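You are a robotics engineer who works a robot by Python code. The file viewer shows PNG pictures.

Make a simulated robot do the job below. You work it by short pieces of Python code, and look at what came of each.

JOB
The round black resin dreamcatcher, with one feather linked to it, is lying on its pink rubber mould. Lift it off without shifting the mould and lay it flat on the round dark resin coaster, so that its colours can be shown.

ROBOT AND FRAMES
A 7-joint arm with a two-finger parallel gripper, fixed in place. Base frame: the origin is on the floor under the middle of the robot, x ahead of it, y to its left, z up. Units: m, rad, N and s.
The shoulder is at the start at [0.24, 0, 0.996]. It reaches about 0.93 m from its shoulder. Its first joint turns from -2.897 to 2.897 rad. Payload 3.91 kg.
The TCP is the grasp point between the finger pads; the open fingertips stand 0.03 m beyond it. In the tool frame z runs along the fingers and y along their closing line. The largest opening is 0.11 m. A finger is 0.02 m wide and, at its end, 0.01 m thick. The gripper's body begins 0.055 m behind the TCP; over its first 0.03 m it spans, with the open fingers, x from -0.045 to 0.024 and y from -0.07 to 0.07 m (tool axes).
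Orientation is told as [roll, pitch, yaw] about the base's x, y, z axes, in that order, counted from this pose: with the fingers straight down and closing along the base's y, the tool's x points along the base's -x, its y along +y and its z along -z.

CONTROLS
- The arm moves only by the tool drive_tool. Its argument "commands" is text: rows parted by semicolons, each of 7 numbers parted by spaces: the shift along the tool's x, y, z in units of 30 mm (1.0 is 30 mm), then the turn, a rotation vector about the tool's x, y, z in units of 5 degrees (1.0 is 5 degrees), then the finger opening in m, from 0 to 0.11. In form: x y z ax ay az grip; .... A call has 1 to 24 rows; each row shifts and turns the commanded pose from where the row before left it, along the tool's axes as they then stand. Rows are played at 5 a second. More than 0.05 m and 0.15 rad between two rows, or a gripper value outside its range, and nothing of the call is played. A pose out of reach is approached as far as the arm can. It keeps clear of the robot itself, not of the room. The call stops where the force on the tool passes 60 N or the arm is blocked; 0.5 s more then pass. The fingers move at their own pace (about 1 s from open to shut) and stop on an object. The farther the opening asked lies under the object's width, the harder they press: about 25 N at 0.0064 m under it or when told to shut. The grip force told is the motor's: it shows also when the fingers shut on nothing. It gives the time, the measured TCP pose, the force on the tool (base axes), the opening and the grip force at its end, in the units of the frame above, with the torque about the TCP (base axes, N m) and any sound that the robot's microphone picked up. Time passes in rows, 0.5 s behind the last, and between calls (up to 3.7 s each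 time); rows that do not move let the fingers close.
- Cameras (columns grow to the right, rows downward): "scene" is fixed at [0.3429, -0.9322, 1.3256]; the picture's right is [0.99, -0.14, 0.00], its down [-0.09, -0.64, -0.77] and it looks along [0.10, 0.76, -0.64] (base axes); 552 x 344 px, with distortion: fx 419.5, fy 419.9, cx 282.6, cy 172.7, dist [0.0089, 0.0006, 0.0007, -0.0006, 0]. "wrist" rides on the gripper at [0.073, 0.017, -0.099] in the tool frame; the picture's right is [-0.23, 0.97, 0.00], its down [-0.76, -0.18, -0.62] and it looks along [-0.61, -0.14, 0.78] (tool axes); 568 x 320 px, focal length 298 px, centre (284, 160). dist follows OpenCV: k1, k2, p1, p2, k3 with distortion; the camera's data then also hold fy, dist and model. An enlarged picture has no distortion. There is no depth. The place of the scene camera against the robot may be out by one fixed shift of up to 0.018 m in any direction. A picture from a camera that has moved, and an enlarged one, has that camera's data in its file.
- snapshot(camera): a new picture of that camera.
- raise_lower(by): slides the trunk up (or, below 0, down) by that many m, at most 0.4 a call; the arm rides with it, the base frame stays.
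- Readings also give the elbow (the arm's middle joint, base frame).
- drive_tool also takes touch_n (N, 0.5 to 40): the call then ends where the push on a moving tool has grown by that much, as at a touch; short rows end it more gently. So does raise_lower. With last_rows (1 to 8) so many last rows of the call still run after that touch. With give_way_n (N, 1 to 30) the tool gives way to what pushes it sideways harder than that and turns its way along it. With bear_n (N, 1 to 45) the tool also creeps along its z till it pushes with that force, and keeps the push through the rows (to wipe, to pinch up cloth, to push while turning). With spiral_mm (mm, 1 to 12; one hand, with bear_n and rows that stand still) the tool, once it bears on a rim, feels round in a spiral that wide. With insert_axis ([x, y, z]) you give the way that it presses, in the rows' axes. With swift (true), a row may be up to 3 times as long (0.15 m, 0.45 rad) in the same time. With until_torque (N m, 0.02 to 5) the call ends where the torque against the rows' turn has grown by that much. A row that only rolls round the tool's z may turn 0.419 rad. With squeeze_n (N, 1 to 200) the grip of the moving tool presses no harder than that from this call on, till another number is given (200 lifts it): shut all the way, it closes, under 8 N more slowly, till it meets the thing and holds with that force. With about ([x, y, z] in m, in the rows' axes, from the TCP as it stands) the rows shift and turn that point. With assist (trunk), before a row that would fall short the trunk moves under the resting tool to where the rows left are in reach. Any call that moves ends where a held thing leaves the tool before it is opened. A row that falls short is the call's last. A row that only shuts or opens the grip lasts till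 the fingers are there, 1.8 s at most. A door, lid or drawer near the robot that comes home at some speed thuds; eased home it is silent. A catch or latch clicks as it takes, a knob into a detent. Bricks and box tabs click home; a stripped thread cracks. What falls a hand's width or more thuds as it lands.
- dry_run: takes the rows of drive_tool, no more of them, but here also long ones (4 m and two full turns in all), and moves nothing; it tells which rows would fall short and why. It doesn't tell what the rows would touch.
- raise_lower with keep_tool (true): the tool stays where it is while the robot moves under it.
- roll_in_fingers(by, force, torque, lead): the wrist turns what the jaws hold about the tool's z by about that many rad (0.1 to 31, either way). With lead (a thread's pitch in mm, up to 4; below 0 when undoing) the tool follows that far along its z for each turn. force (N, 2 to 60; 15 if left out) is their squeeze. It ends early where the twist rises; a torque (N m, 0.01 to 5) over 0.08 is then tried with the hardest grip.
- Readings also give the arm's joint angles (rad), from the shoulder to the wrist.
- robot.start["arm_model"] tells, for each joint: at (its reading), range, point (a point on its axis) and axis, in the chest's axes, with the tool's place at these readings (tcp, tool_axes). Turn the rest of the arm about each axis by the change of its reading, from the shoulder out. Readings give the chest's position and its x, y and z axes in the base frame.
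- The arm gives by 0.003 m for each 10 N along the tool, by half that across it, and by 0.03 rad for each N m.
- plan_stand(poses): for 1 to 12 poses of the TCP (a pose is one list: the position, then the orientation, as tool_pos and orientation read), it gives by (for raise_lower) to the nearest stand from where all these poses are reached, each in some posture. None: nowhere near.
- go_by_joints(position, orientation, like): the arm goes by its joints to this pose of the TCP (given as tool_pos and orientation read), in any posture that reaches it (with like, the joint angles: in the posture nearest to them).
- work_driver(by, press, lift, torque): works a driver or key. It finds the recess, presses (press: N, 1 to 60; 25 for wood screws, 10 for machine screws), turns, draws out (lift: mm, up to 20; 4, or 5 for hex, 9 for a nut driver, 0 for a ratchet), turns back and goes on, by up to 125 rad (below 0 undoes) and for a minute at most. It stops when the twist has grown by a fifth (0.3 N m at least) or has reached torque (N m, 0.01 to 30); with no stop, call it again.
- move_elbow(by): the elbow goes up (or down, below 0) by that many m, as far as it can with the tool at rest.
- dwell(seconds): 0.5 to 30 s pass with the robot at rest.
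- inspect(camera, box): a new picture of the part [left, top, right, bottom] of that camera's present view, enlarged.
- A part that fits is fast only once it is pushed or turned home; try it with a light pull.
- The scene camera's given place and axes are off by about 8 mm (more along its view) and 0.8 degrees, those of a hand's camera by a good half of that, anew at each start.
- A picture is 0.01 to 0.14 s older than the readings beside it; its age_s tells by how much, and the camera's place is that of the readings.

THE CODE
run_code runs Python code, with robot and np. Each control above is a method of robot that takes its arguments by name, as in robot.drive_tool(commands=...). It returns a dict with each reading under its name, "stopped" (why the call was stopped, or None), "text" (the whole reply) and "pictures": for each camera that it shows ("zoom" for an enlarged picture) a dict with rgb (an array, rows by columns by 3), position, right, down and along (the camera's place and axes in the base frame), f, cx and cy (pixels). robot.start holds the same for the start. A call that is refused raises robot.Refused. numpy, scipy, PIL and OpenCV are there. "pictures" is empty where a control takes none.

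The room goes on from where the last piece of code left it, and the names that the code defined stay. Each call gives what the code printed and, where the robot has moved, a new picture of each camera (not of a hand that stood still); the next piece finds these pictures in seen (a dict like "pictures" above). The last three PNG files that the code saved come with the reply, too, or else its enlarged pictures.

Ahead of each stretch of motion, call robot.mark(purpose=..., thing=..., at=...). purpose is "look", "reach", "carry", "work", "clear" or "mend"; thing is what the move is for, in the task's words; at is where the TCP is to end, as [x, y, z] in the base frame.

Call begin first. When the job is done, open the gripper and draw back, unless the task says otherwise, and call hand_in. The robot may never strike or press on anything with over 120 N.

Request:
begin()

```text
The code runs in /workdir/runs/start0.
time: 0.0
tool_pos: [0.2184, -0.4289, 1.0378]
orientation: [0.0, -0.001, 0.0]
force: [-0.3, 0.4, 0.4]
moment: [0.01, 0.01, -0.03]
gripper_width: 0.11
grip_force: 0.2
joint angles: [0.637, 1.888, 1.148, 1.826, 1.138, 1.873, 0.543]
elbow: [0.4903, -0.2273, 1.1219]
trunk travel left (down, up): [-0.511, 0.171]
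chest position: [0.1397, 0.0, 0.9974]
chest axes: [[1.0, -0.0002, 0.0], [0.0002, 1.0, 0.0], [0.0, 0.0, 1.0]]
at 0 s; pictures: scene, wrist
```

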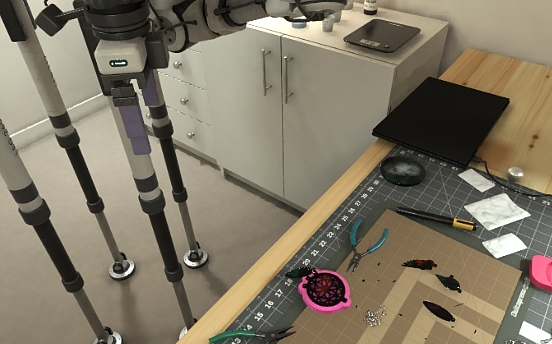

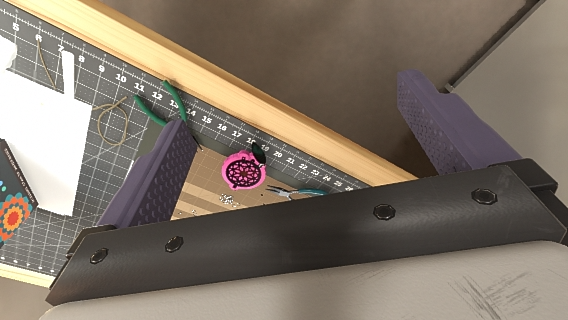

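```python
from PIL import Image
print(robot.start.keys())
for k,p in robot.start['pictures'].items():
    print(k,{a:b for a,b in p.items() if a!='rgb'})
print(robot.start['arm_model'])
def save(p,name,s=1):
    im=Image.fromarray(np.asarray(p['rgb']).astype('uint8'))
    if s!=1: im=im.resize((int(im.width*s),int(im.height*s)),Image.LANCZOS)
    im.save(name)
z1=robot.inspect(camera='scene',box=[272,255,364,325])['pictures']['zoom']
z2=robot.inspect(camera='scene',box=[360,140,452,200])['pictures']['zoom']
z3=robot.inspect(camera='wrist',box=[200,135,294,200])['pictures']['zoom']
for z,n in((z1,'a'),(z2,'b'),(z3,'c')):
    print(z['rgb'].shape,{a:b for a,b in z.items() if a!='rgb'}); save(z,n+'.png',2)
```

```text
dict_keys(['stopped', 'text', 'time', 'tool_pos', 'orientation', 'force', 'moment', 'gripper_width', 'grip_force', 'joint angles', 'elbow', 'trunk travel left (down, up)', 'chest position', 'chest axes', 'pictures', 'arm_model'])
scene {'position': array([ 0.3429, -0.9322,  1.3256]), 'right': array([ 0.9908, -0.1354,  0.    ]), 'down': array([-0.0869, -0.6364, -0.7664]), 'along': array([ 0.1037,  0.7594, -0.6424]), 'f': 419.5, 'cx': 282.6, 'cy': 172.7, 'fy': 419.9, 'dist': array([ 0.0089,  0.0006,  0.0007, -0.0006,  0.    ]), 'model': 'radial', 'age_s': 0.069}
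wrist {'position': array([ 0.144 , -0.4133,  1.1369]), 'right': array([ 0.2269,  0.9739, -0.0011]), 'down': array([ 0.7617, -0.1767,  0.6234]), 'along': array([ 0.6069, -0.1424, -0.782 ]), 'f': 297.6, 'cx': 284.0, 'cy': 160.0, 'age_s': 0.018}
{'at': [0.63757, 1.88775, 1.14895, 1.82649, 1.13865, 1.87291, 0.54245], 'range': [[-2.86234, 2.86234], [-1.15192, 2.16421], [-2.56563, 2.56563], [0.03491, 2.56563], [-2.86234, 2.86234], [-2.00713, 2.00713], [-3.00197, 3.00197]], 'point': [[0.1, 0.0, 0.1], [0.1, 0.0, 0.0], [0.1825, -0.0611, 0.0337], [0.3521, -0.2268, 0.1259], [0.2782, -0.3087, 0.1743], [0.078, -0.4294, 0.2472], [0.078, -0.4294, 0.1772]], 'axis': [[0.0, 0.0, -1.0], [-0.5953, -0.8035, 0.0], [0.7635, -0.5656, 0.3117], [-0.0153, -0.4983, -0.8669], [-0.8177, -0.4927, 0.2976], [0.5161, -0.8565, 0.0], [0.0, 0.0, -1.0]], 'slides': [False, False, False, False, False, False, False], 'tcp': [0.078, -0.4294, 0.0422], 'tool_axes': [[-1.0, 0.0002, 0.0], [0.0002, 1.0, 0.0], [0.0, 0.0, -1.0]]}
(347, 552, 3) {'position': array([ 0.3429, -0.9322,  1.3256]), 'right': array([ 0.9908, -0.1354,  0.    ]), 'down': array([-0.0869, -0.6364, -0.7664]), 'along': array([ 0.1037,  0.7594, -0.6424]), 'f': 2084.4, 'cx': 100.0, 'cy': -408.2, 'age_s': 0.069}
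(347, 552, 3) {'position': array([ 0.3429, -0.9322,  1.3256]), 'right': array([ 0.9908, -0.1354,  0.    ]), 'down': array([-0.0869, -0.6364, -0.7664]), 'along': array([ 0.1037,  0.7594, -0.6424]), 'f': 2423.3, 'cx': -436.5, 'cy': 188.8, 'age_s': 0.069}
(320, 568, 3) {'position': array([ 0.144 , -0.4133,  1.1369]), 'right': array([ 0.2269,  0.9739, -0.0011]), 'down': array([ 0.7617, -0.1767,  0.6234]), 'along': array([ 0.6069, -0.1424, -0.782 ]), 'f': 1465.1, 'cx': 466.2, 'cy': 123.1, 'age_s': 0.018}
at 0 s; pictures: a.png, b.png, c.png
```

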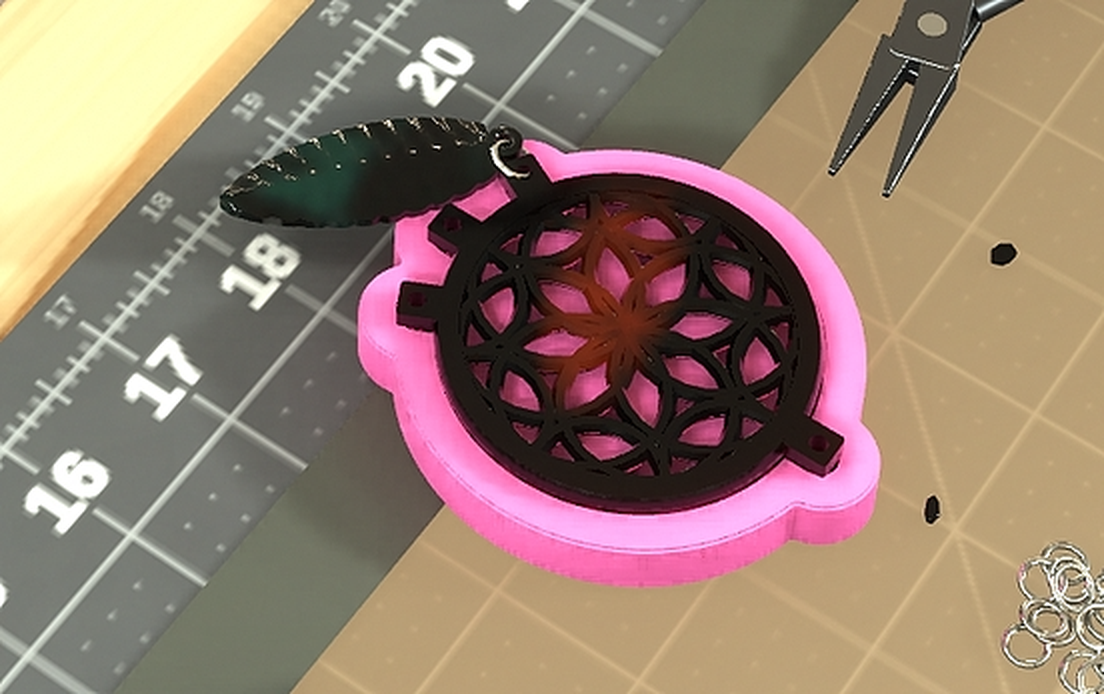

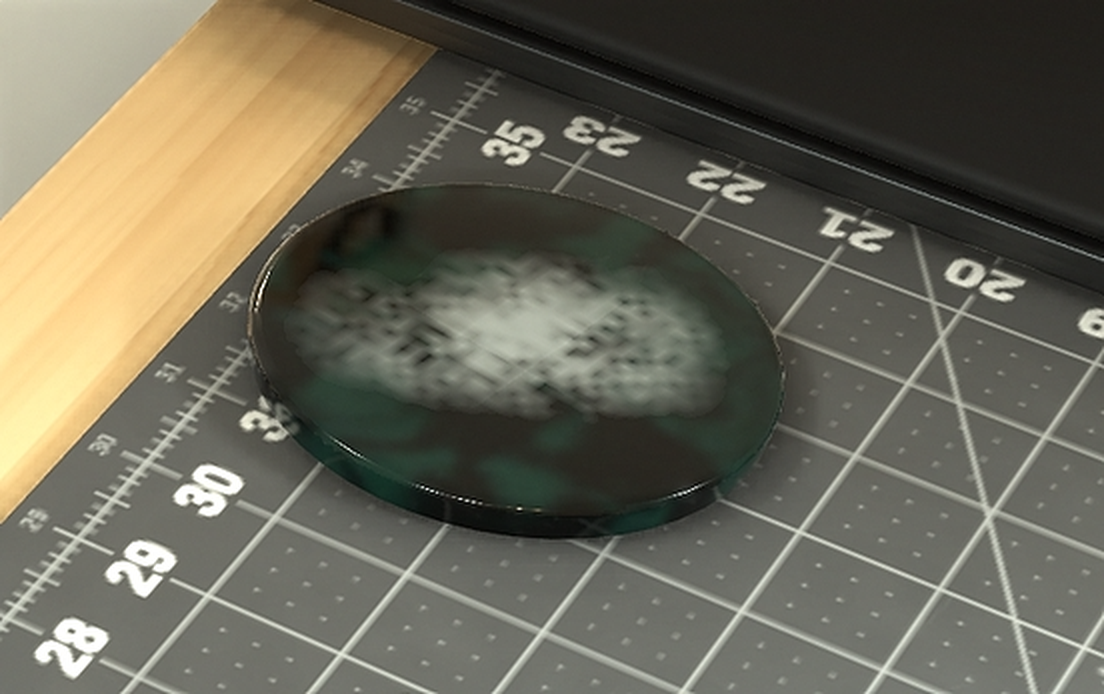

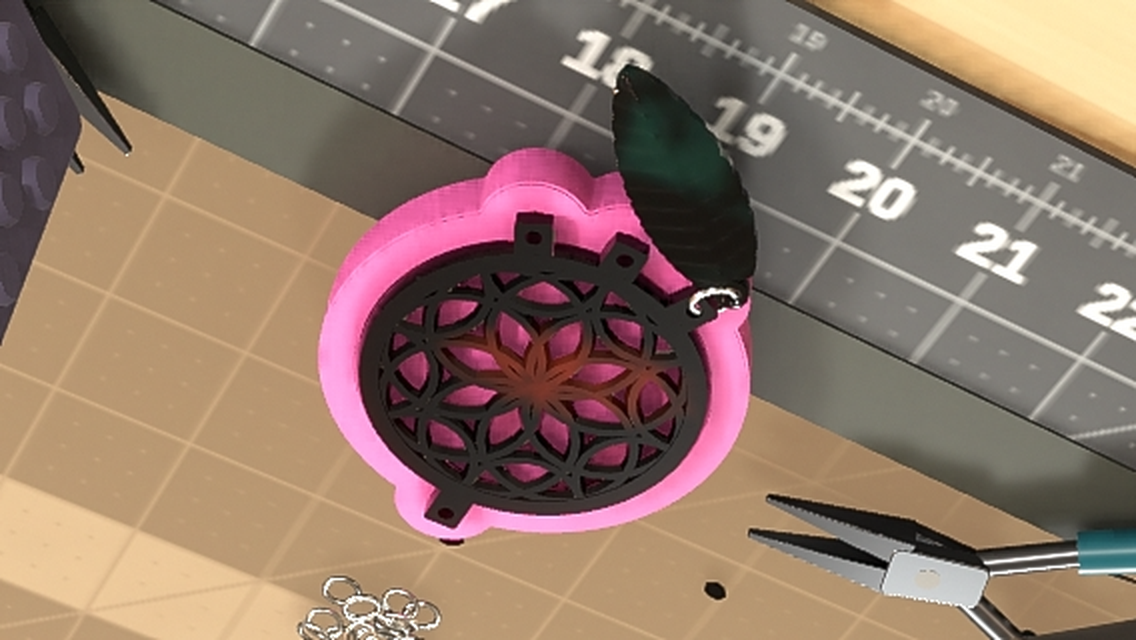

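```python
def ray(p,u,v,s=1):
    u=(u+0.5)/s-0.5; v=(v+0.5)/s-0.5
    d=np.array(p['along'])+np.array(p['right'])*(u-p['cx'])/p['f']+np.array(p['down'])*(v-p['cy'])/p.get('fy',p['f'])
    return np.array(p['position']),d/np.linalg.norm(d)
def tri(rs):
    A=np.zeros((3,3));b=np.zeros(3)
    for o,d in rs:
        M=np.eye(3)-np.outer(d,d);A+=M;b+=M@o
    x=np.linalg.solve(A,b)
    return x,[np.linalg.norm(np.cross(x-o,d)) for o,d in rs]
def onz(r,z):
    o,d=r;return o+d*(z-o[2])/d[2]
def proj(p,X,s=1):
    d=np.asarray(X)-np.array(p['position'])
    w=d@np.array(p['along'])
    u=p['cx']+p['f']*(d@np.array(p['right']))/w; v=p['cy']+p.get('fy',p['f'])*(d@np.array(p['down']))/w
    return np.stack([(u+0.5)*s-0.5,(v+0.5)*s-0.5],-1)
np.set_printoptions(precision=4,suppress=True)
prs={'centre':((625,325),(538,385)),'top':((819,442),(445,513)),'t1':((417,298),(534,238)),'t2':((452,224),(625,260)),'chip':((1003,254),(715,590)),'pl1':((833,175),(768,498)),'pl2':((887,195),(750,532))}
for k,(a,c) in prs.items():
    print(k,*tri([ray(z1,*a,2),ray(z3,*c,2)]))
save(robot.start['pictures']['scene'],'s.png',2.5)
save(robot.start['pictures']['wrist'],'w.png',2.5)
```

```text
centre [ 0.4592 -0.5545  0.7566] [np.float64(0.005063375843379072), np.float64(0.005063375843379311)]
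top [ 0.4844 -0.58    0.7572] [np.float64(0.0051905659741943826), np.float64(0.005190565974194392)]
t1 [ 0.4273 -0.5449  0.7571] [np.float64(0.00478300180669241), np.float64(0.004783001806692586)]
t2 [ 0.4355 -0.5316  0.7569] [np.float64(0.004839937407020369), np.float64(0.004839937407020157)]
chip [ 0.5264 -0.5421  0.7448] [np.float64(0.005453281312925153), np.float64(0.005453281312924888)]
pl1 [ 0.5018 -0.5251  0.7484] [np.float64(0.0050950071962420525), np.float64(0.005095007196241915)]
pl2 [ 0.5095 -0.5305  0.7485] [np.float64(0.0052810188668667), np.float64(0.005281018866866709)]
at 0 s; pictures: s.png, w.png
```

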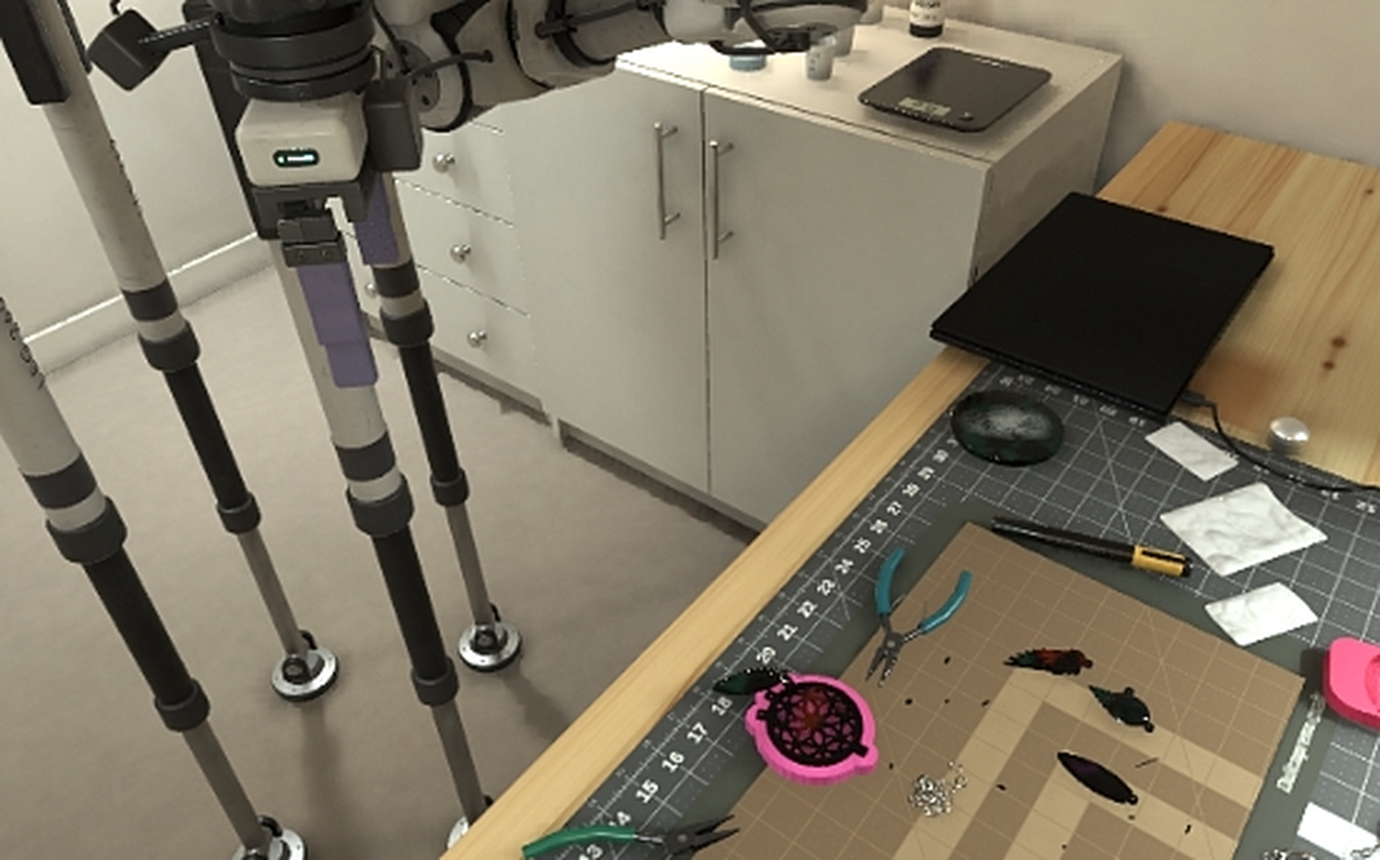

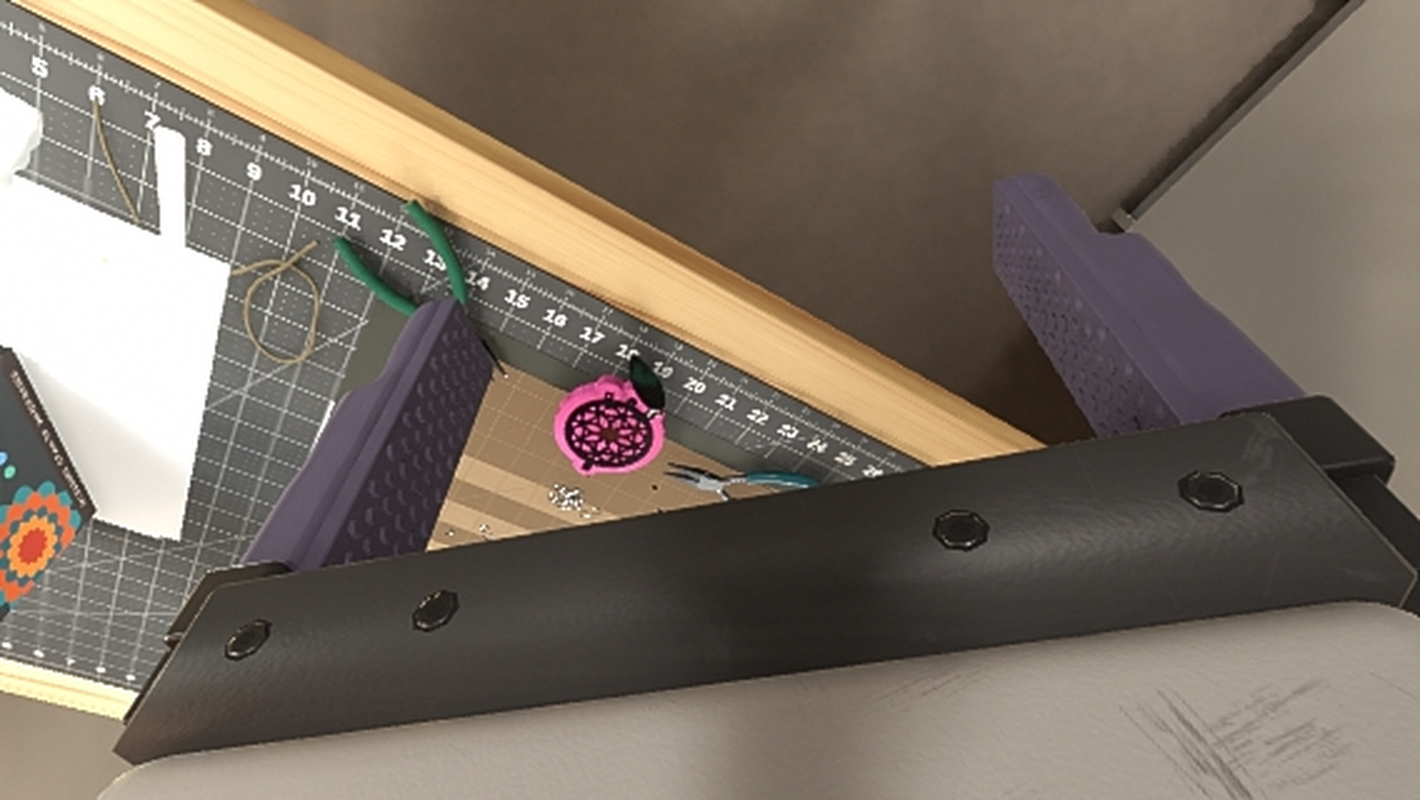

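```python
import cv2
def mosaic(cam,box,S=4,tile=None):
    # high-res undistorted virtual picture from enlarged tiles
    W,H=(552,344) if cam=='scene' else (568,320)
    f0,cx0,cy0=(419.5,282.6,172.7) if cam=='scene' else (297.6,284.,160.)
    l,t,r,b=box
    tw,th=W/S,H/S
    nx=int(np.ceil((r-l-tw)/(tw*0.9)-1e-9))+1; ny=int(np.ceil((b-t-th)/(th*0.9)-1e-9))+1
    xs=np.linspace(l,r-tw,nx) if nx>1 else [l]; ys=np.linspace(t,b-th,ny) if ny>1 else [t]
    f=f0*S;cx=(cx0-l)*S;cy=(cy0-t)*S
    ow,oh=int((r-l)*S),int((b-t)*S)
    acc=np.zeros((oh,ow,3));wt=np.zeros((oh,ow))
    for x in xs:
        for y in ys:
            z=robot.inspect(camera=cam,box=[int(round(x)),int(round(y)),int(round(x+tw)),int(round(y+th))])['pictures']['zoom']
            k=f/z['f']
            M=np.array([[k,0,cx-k*z['cx']],[0,k,cy-k*z['cy']]])
            im=np.asarray(z['rgb']).astype('float32')
            h,w=im.shape[:2]
            m=np.minimum.outer(np.minimum(np.arange(h),np.arange(h)[::-1]),np.minimum(np.arange(w),np.arange(w)[::-1])).astype('float32')
            m=np.clip(m,0.01,20)
            acc+=cv2.warpAffine(im,M,(ow,oh),flags=cv2.INTER_CUBIC,borderMode=cv2.BORDER_REPLICATE)*cv2.warpAffine(m,M,(ow,oh))[...,None]
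            wt+=cv2.warpAffine(m,M,(ow,oh))
    out={k:np.array(z[k]) for k in('position','right','down','along')}
    out.update(f=f,cx=cx,cy=cy,rgb=np.clip(acc/np.maximum(wt,1e-6)[...,None],0,255).astype('uint8'))
    return out
W0=mosaic('wrist',[0,0,568,240],4)
S0=mosaic('scene',[180,130,552,344],4)
save(W0,'W0.png');save(S0,'S0.png')
SG0=mosaic('scene',[70,60,208,180],5); save(SG0,'SG0.png')
```

```text
at 0 s; pictures: S0.png, SG0.png
```

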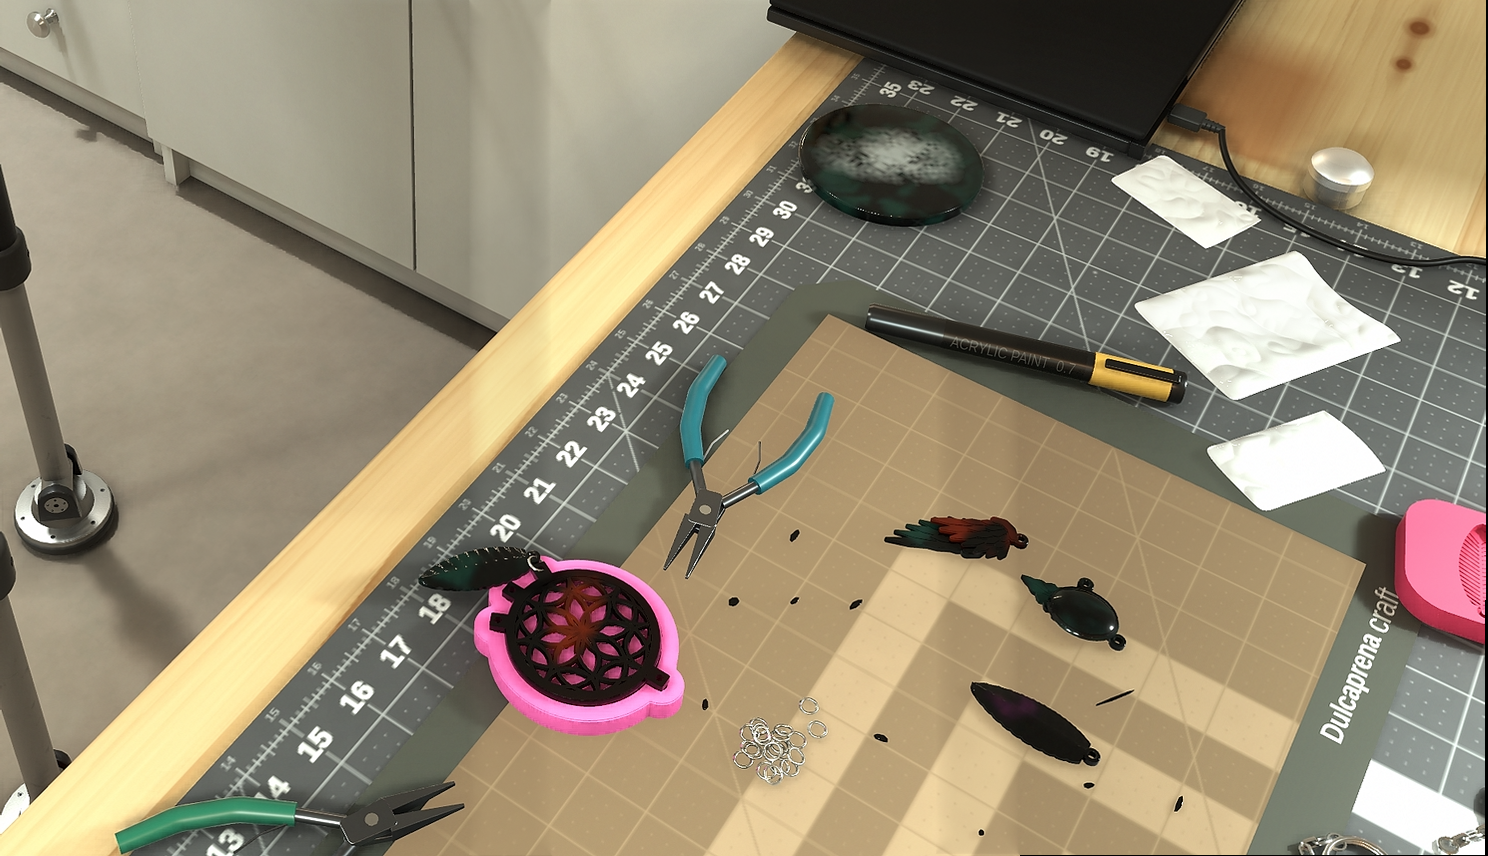

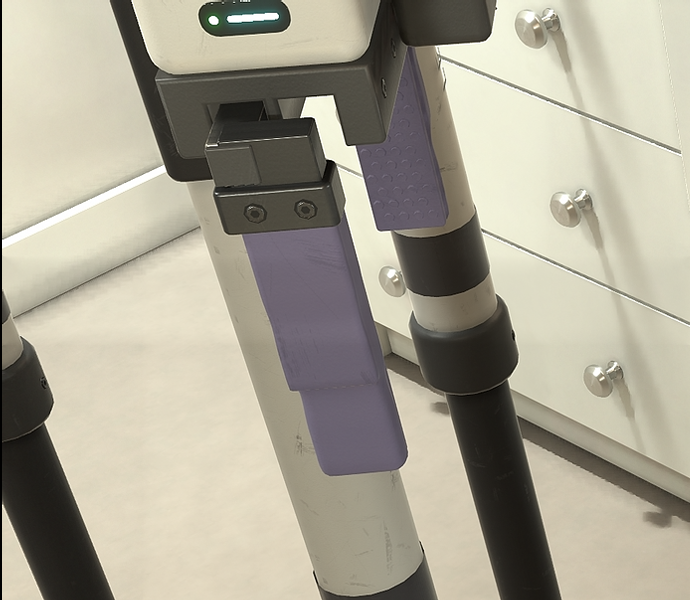

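```python
from scipy.spatial.transform import Rotation as Rot
from PIL import ImageDraw
R0=np.diag([-1.,1,-1])
def Rt(o): return Rot.from_euler('xyz',o).as_matrix()@R0
T0=(np.array(robot.start['tool_pos']),Rt(robot.start['orientation']))
def tips(T,w=0.11):
    out=[]
    for s in(-1,1):
        out.append(np.array([T[0]+T[1]@np.array([x,s*(w/2+y),0.03]) for x,y in((-.01,0),(.01,0),(.01,.01),(-.01,.01),(-.01,0))]))
    return out
def draw(p,polys,s=1,col='red'):
    im=Image.fromarray(p['rgb']); 
    if s!=1: im=im.resize((im.width*s,im.height*s),Image.LANCZOS)
    d=ImageDraw.Draw(im)
    for P in polys: d.line([tuple(q) for q in proj(p,P,s)],fill=col,width=1)
    return im
im=draw(W0,tips(T0))
o=Image.new('RGB',(1400,700))
o.paste(im.crop((600,400,880,680)).resize((700,700),Image.LANCZOS),(0,0));o.paste(im.crop((1520,220,1800,500)).resize((700,700),Image.LANCZOS),(700,0));o.save('a.png')
draw(SG0,tips(T0)).save('b.png')
def plan(p,z,x0,x1,y0,y1,res=0.0004):
    xs=np.arange(x0,x1,res);ys=np.arange(y1,y0,-res)
    X,Y=np.meshgrid(xs,ys);uv=proj(p,np.stack([X,Y,np.full_like(X,z)],-1)).astype('float32')
    return cv2.remap(np.asarray(p['rgb']),uv[...,0],uv[...,1],cv2.INTER_CUBIC)
Image.fromarray(np.hstack([plan(S0,.743,.3,.85,-.75,-.1,.0008),plan(W0,.743,.3,.85,-.75,-.1,.0008)])).save('c.png')
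print(onz(ray(z2,517,348,2),0.75))
```

```text
[ 0.6934 -0.2782  0.75  ]
at 0 s; pictures: a.png, b.png, c.png
```

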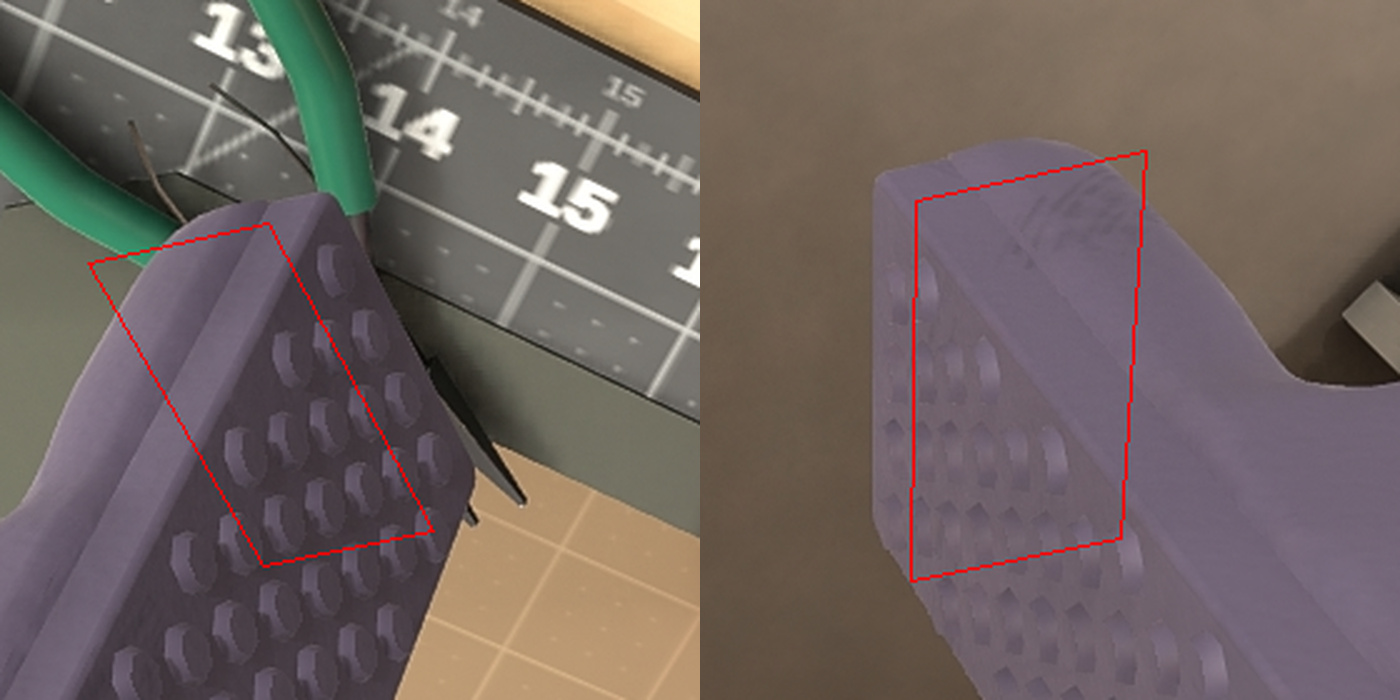

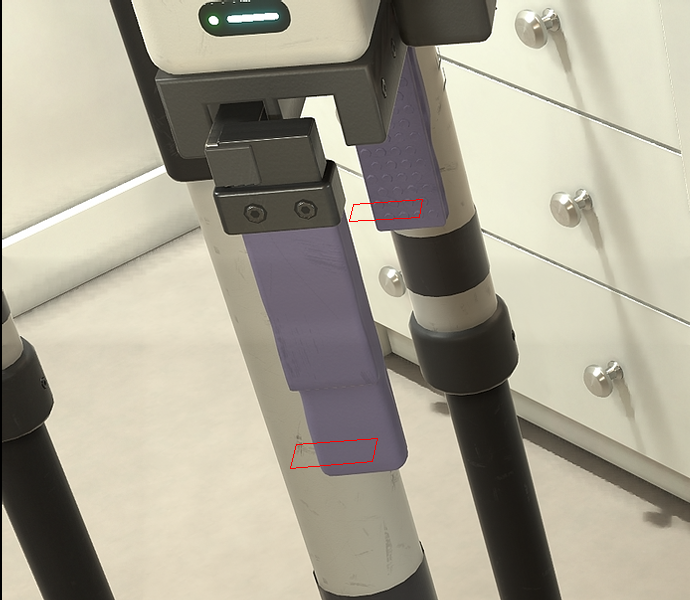

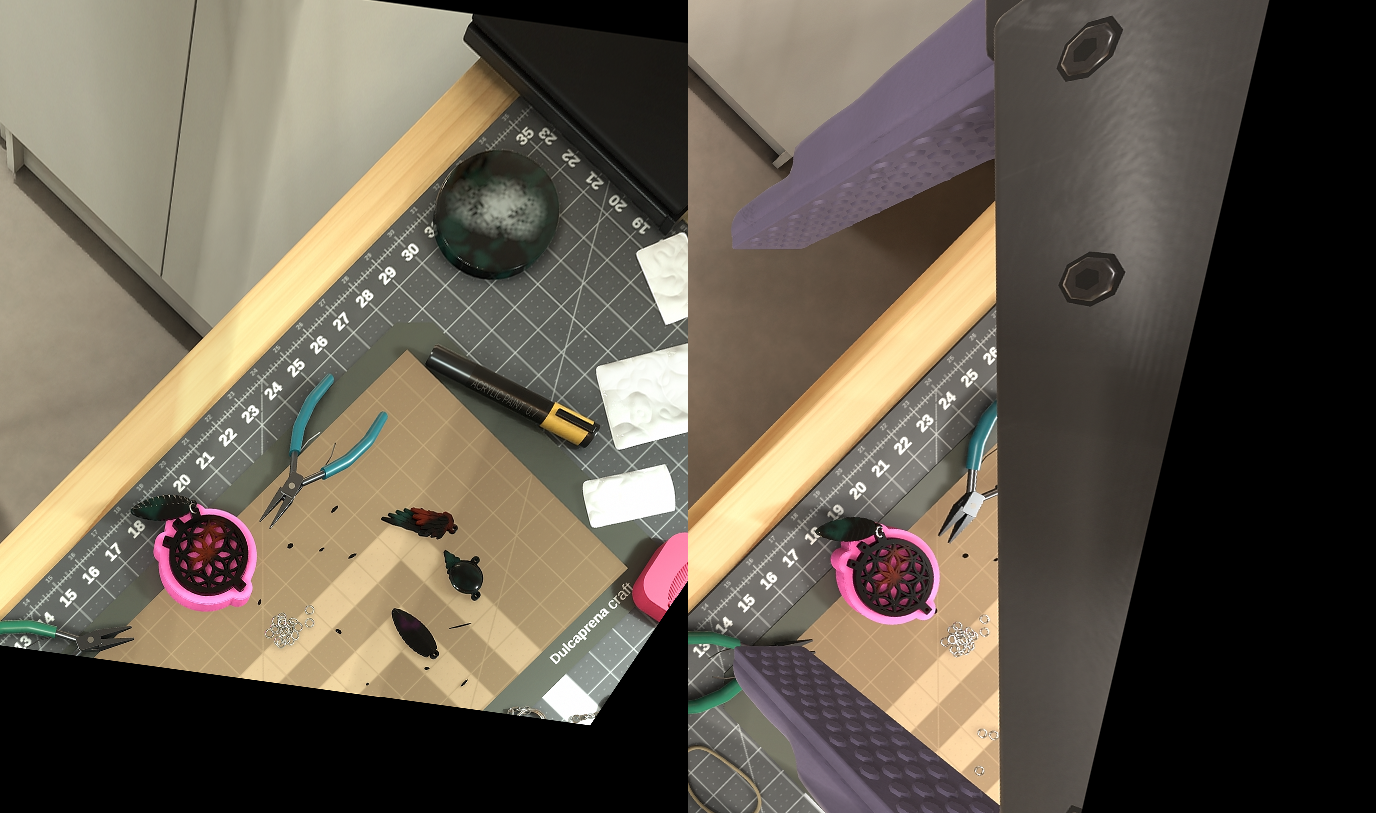

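```python
def rows_from(poses,T,grips):
    p,R=T; out=[]
    for (q,Q),g in zip(poses,grips):
        d=R.T@(q-p)/0.03; a=Rot.from_matrix(R.T@Q).as_rotvec()/np.radians(5)
        out.append(' '.join('%.5f'%v for v in(*d,*a,g))); p,R=q,Q
    return '; '.join(out)
def ease(n):
    t=np.arange(1,n+1)/n; return t*t*(3-2*t)
def bez(P,t):
    P=[np.array(p,float) for p in P]
    while len(P)>1: P=[a*(1-t)+b*t for a,b in zip(P[:-1],P[1:])]
    return P[0]
def path(T,ctrl,Q,n):
    rv=Rot.from_matrix(T[1].T@Q).as_rotvec()
    ts=np.linspace(0,1,400);pts=np.array([bez([T[0]]+list(ctrl),t) for t in ts])
    L=np.r_[0,np.cumsum(np.linalg.norm(np.diff(pts,axis=0),axis=1))]
    return [(bez([T[0]]+list(ctrl),np.interp(s*L[-1],L,ts)),T[1]@Rot.from_rotvec(rv*s).as_matrix()) for s in ease(n)]
def TT(r): return (np.array(r['tool_pos']),Rt(r['orientation']))
yaw=np.radians(-45)
print(robot.plan_stand(poses=[[.459,-.557,.785,0,0,yaw],[.459,-.557,.88,0,0,yaw],[.69,-.29,.78,0,0,yaw],[.69,-.25,.88,0,0,yaw]])['text'])
P=path(T0,[[.44,-.547,1.0],[.459,-.557,.86]],Rt([0,0,yaw]),14)
g=list(0.11+(0.08-0.11)*ease(14))
cmd1=rows_from(P,T0,g)
Q=Rt([0,0,yaw])
ext=[(np.array(p),Q) for p in([.459,-.557,.785],[.459,-.557,.88],[.69,-.25,.88],[.69,-.29,.78])]
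print(robot.dry_run(commands=rows_from(P+ext,T0,g+[.08]*4))['text'])
```

```text
by: 0.0
every row is in reach
at 0 s; pictures: scene, wrist
```

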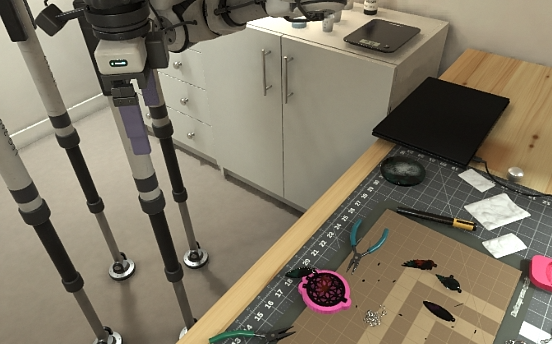

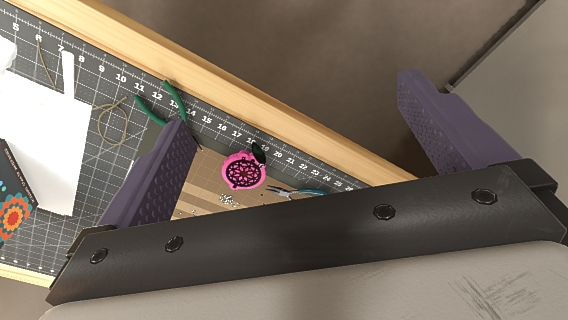

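```python
robot.mark(purpose='reach',thing='round black resin dreamcatcher',at=[.459,-.557,.785])
r=robot.drive_tool(commands=cmd1);print(r['text'])
T1=TT(r)
W1=mosaic('wrist',[0,0,568,240],4)
S1=mosaic('scene',[180,130,552,344],4)
save(W1,'W1.png',0.7);draw(S1,tips(T1,.08)).save('S1.png')
```

```text
time: 3.2
tool_pos: [0.4581, -0.5577, 0.8622]
orientation: [0.0, 0.005, -0.786]
force: [-0.1, -0.3, -0.9]
moment: [-0.02, 0.0, 0.01]
gripper_width: 0.0819
grip_force: 0.0
joint angles: [0.515, 1.656, 1.497, 1.36, 1.497, 1.663, 2.044]
elbow: [0.5332, -0.2072, 1.0337]
joints allow a turn about the tool's z of: [0.873, -5.061]
trunk travel left (down, up): [-0.511, 0.171]
chest position: [0.1407, -0.0008, 0.9988]
chest axes: [[1.0, 0.0, 0.0], [0.0, 1.0, 0.0], [0.0, 0.0, 1.0]]
at 3 s; pictures: scene, wrist, W1.png, S1.png
```

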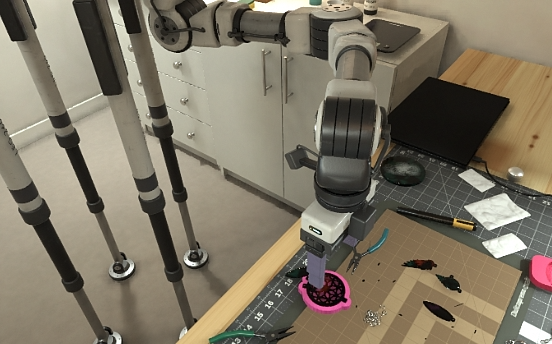

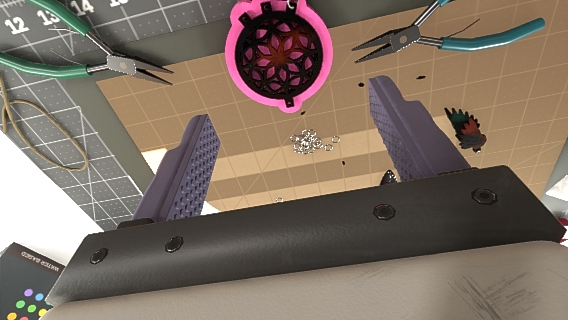

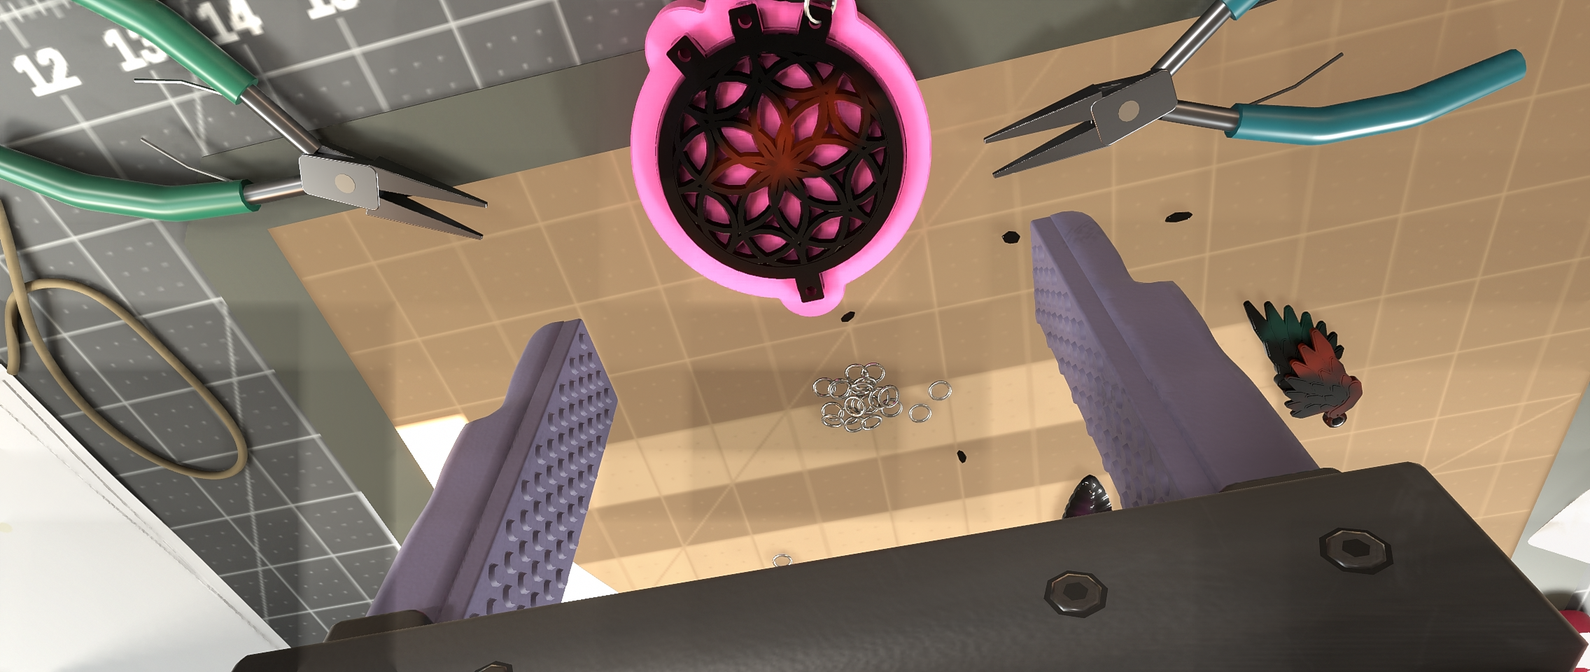

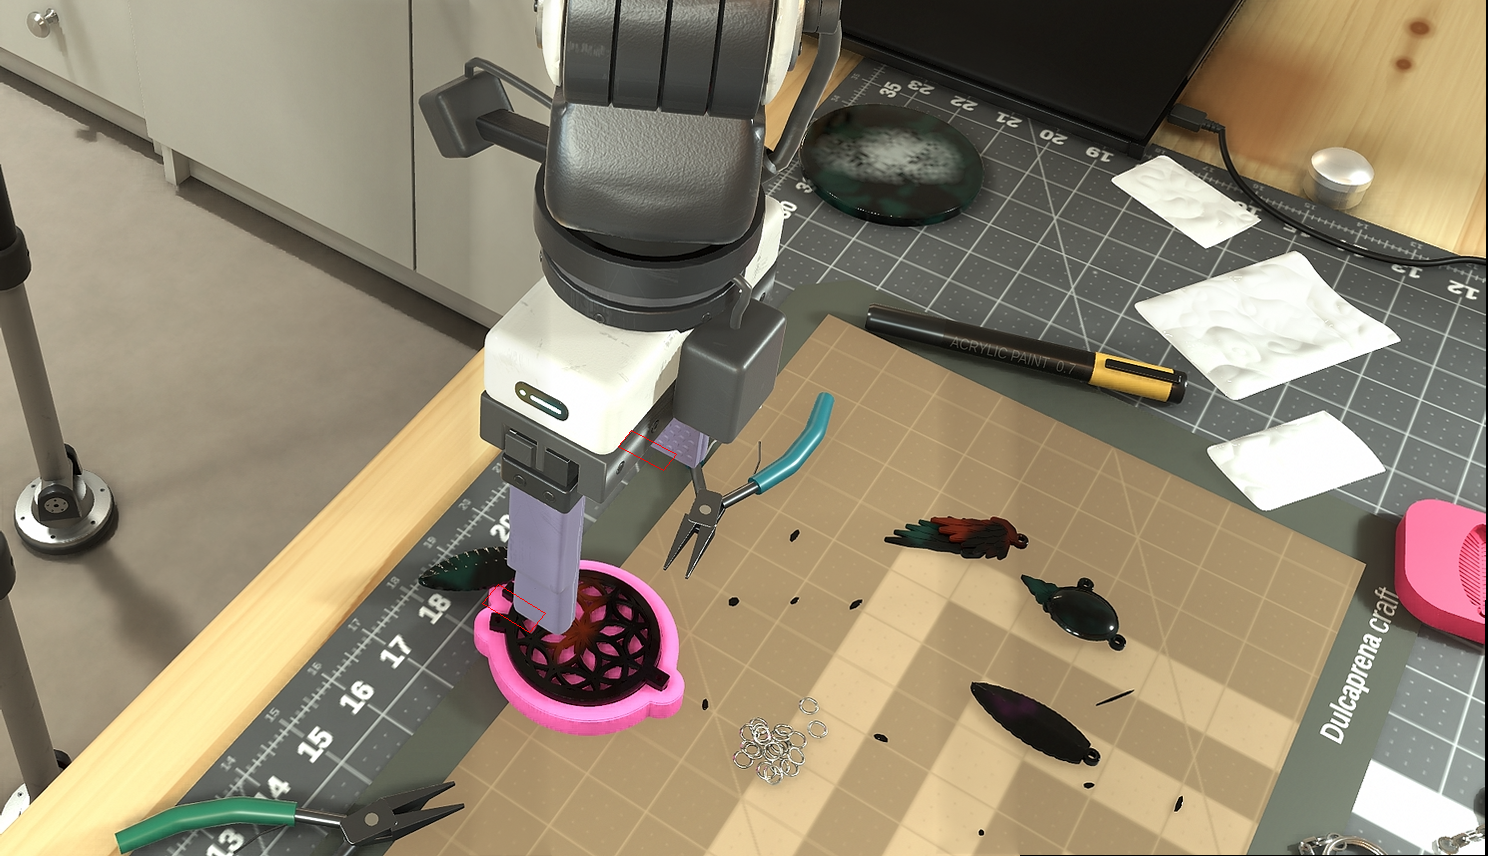

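```python
BX=(.28,.64,-.76,-.44);RES=.0004
pl={n:plan(p,.743,*BX,RES) for n,p in(('S0',S0),('W0',W0),('W1',W1))}
for n,f in(('S0','a'),('W0','b'),('W1','c')): Image.fromarray(pl[n]).save(f+'.png')
```

```text
at 3 s; pictures: a.png, b.png, c.png
```

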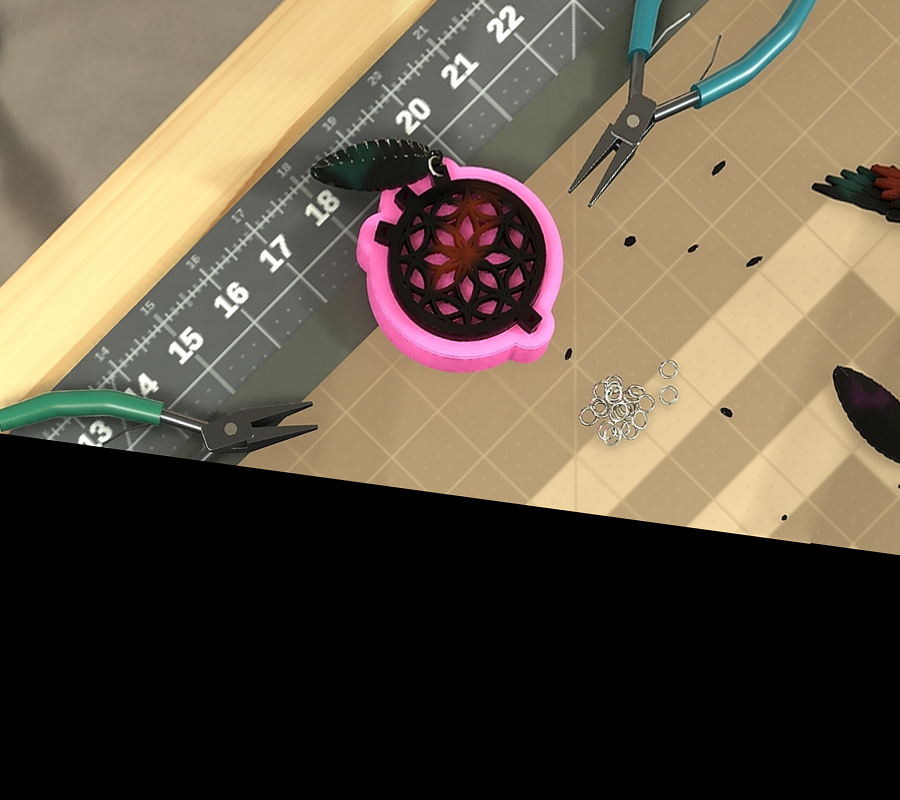

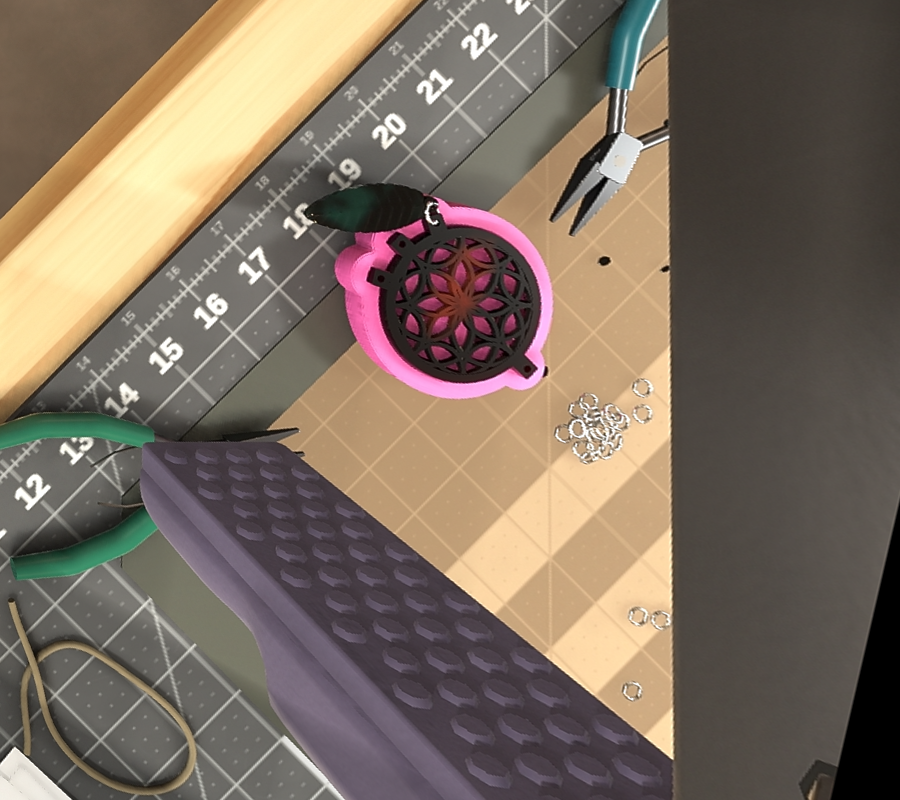

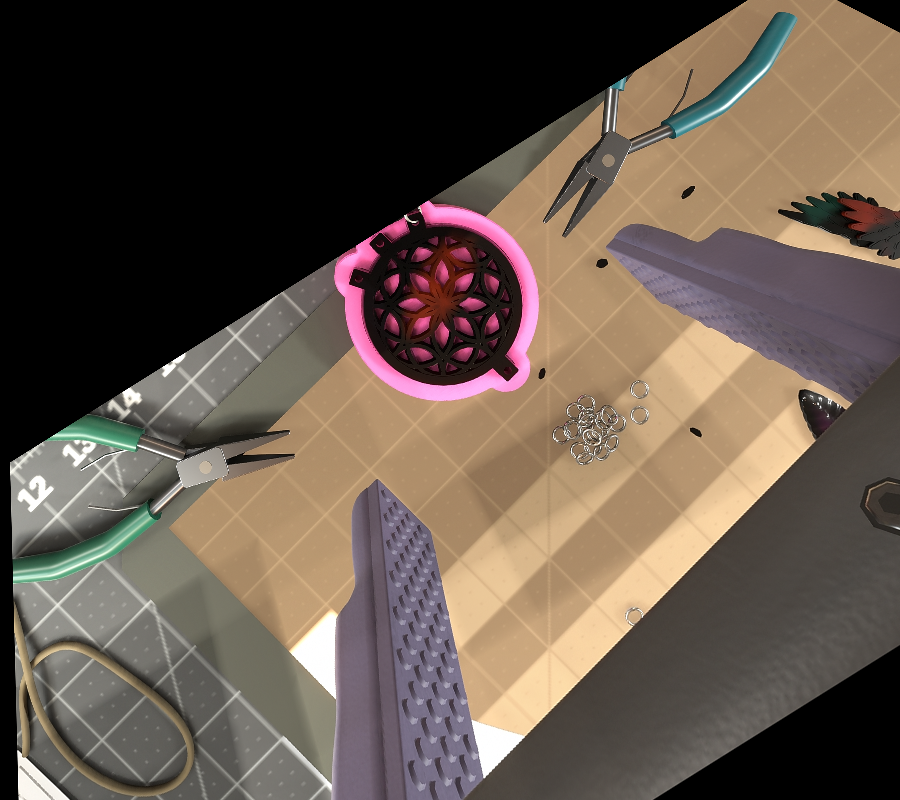

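```python
from scipy.optimize import least_squares
def hp(im):
    g=np.log(im.astype('float32').mean(2)+10)
    return cv2.GaussianBlur(g,(0,0),1.3)-cv2.GaussianBlur(g,(0,0),5)
def match(pa,pb,za,BX,RES,off,hw=22,sr=12,step=30,thr=.8,offb=(0,0)):
    A=plan(pa,za,*BX,RES);B=plan(pb,za,*BX,RES);a=hp(A);b=hp(B);out=[]
    H,W=a.shape
    for y in range(hw,H-hw,step):
        for x in range(hw,W-hw,step):
            X,Y=x+off[0],y+off[1]
            if X-hw-sr<0 or Y-hw-sr<0 or X+hw+sr>=W or Y+hw+sr>=H: continue
            PA=A[y-hw:y+hw+1,x-hw:x+hw+1].astype(int)
            if PA.sum(2).min()<150: continue
            if (PA[...,1]-PA[...,0]).max()>25 or (PA[...,2]-PA[...,1]).max()>14: continue
            t=a[y-hw:y+hw+1,x-hw:x+hw+1]
            gy,gx=np.gradient(t);ev=np.linalg.eigvalsh([[ (gx*gx).sum(),(gx*gy).sum()],[(gx*gy).sum(),(gy*gy).sum()]])
            if ev[0]<0.3*ev[1]: continue
            m=cv2.matchTemplate(b[Y-hw-sr:Y+hw+sr+1,X-hw-sr:X+hw+sr+1],t,cv2.TM_CCOEFF_NORMED)
            j,i=np.unravel_index(m.argmax(),m.shape)
            if m[j,i]<thr or i in(0,2*sr) or j in(0,2*sr): continue
            dx=.5*(m[j,i-1]-m[j,i+1])/(m[j,i-1]-2*m[j,i]+m[j,i+1]);dy=.5*(m[j-1,i]-m[j+1,i])/(m[j-1,i]-2*m[j,i]+m[j+1,i])
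            w=lambda x,y:np.array([BX[0]+x*RES,BX[3]-y*RES,za])
            out.append((proj(pa,w(x,y)),proj(pb,w(X+i-sr+dx,Y+j-sr+dy))))
    return out
M={}
M['W0','W1']=match(W0,W1,.743,(.25,.7,-.85,-.4),RES,(0,0),thr=.75)
M['W0','S0']=match(W0,S0,.743,(.25,.7,-.85,-.3),RES,(24,-18),thr=.75)
M['W1','S0']=match(W1,S0,.743,(.25,.8,-.85,-.3),RES,(28,-21),thr=.75)
print({k:len(v) for k,v in M.items()})
def crop(p,box,s,name=None,grid=None):
    im=Image.fromarray(p['rgb']).crop(box);im=im.resize((im.width*s,im.height*s),Image.LANCZOS)
    q=dict(p);q['f']=p['f']*s;q['cx']=(p['cx']-box[0]+.5)*s-.5;q['cy']=(p['cy']-box[1]+.5)*s-.5;q['rgb']=np.array(im)
    if name: Image.fromarray((255*(q['rgb']/255.)**.6).astype('uint8')).save(name)
    return q
zW1=robot.inspect(camera='wrist',box=[215,0,345,115])['pictures']['zoom']
cW1=crop(W1,(880,0,1360,470),2,'a.png')
cS1=crop(S1,(480,400,740,660),4,'b.png')
cW1f=crop(W1,(720,260,1640,620),2,'c.png')
```

```text
{('W0', 'W1'): 61, ('W0', 'S0'): 56, ('W1', 'S0'): 33}
at 3 s; pictures: a.png, b.png, c.png
```

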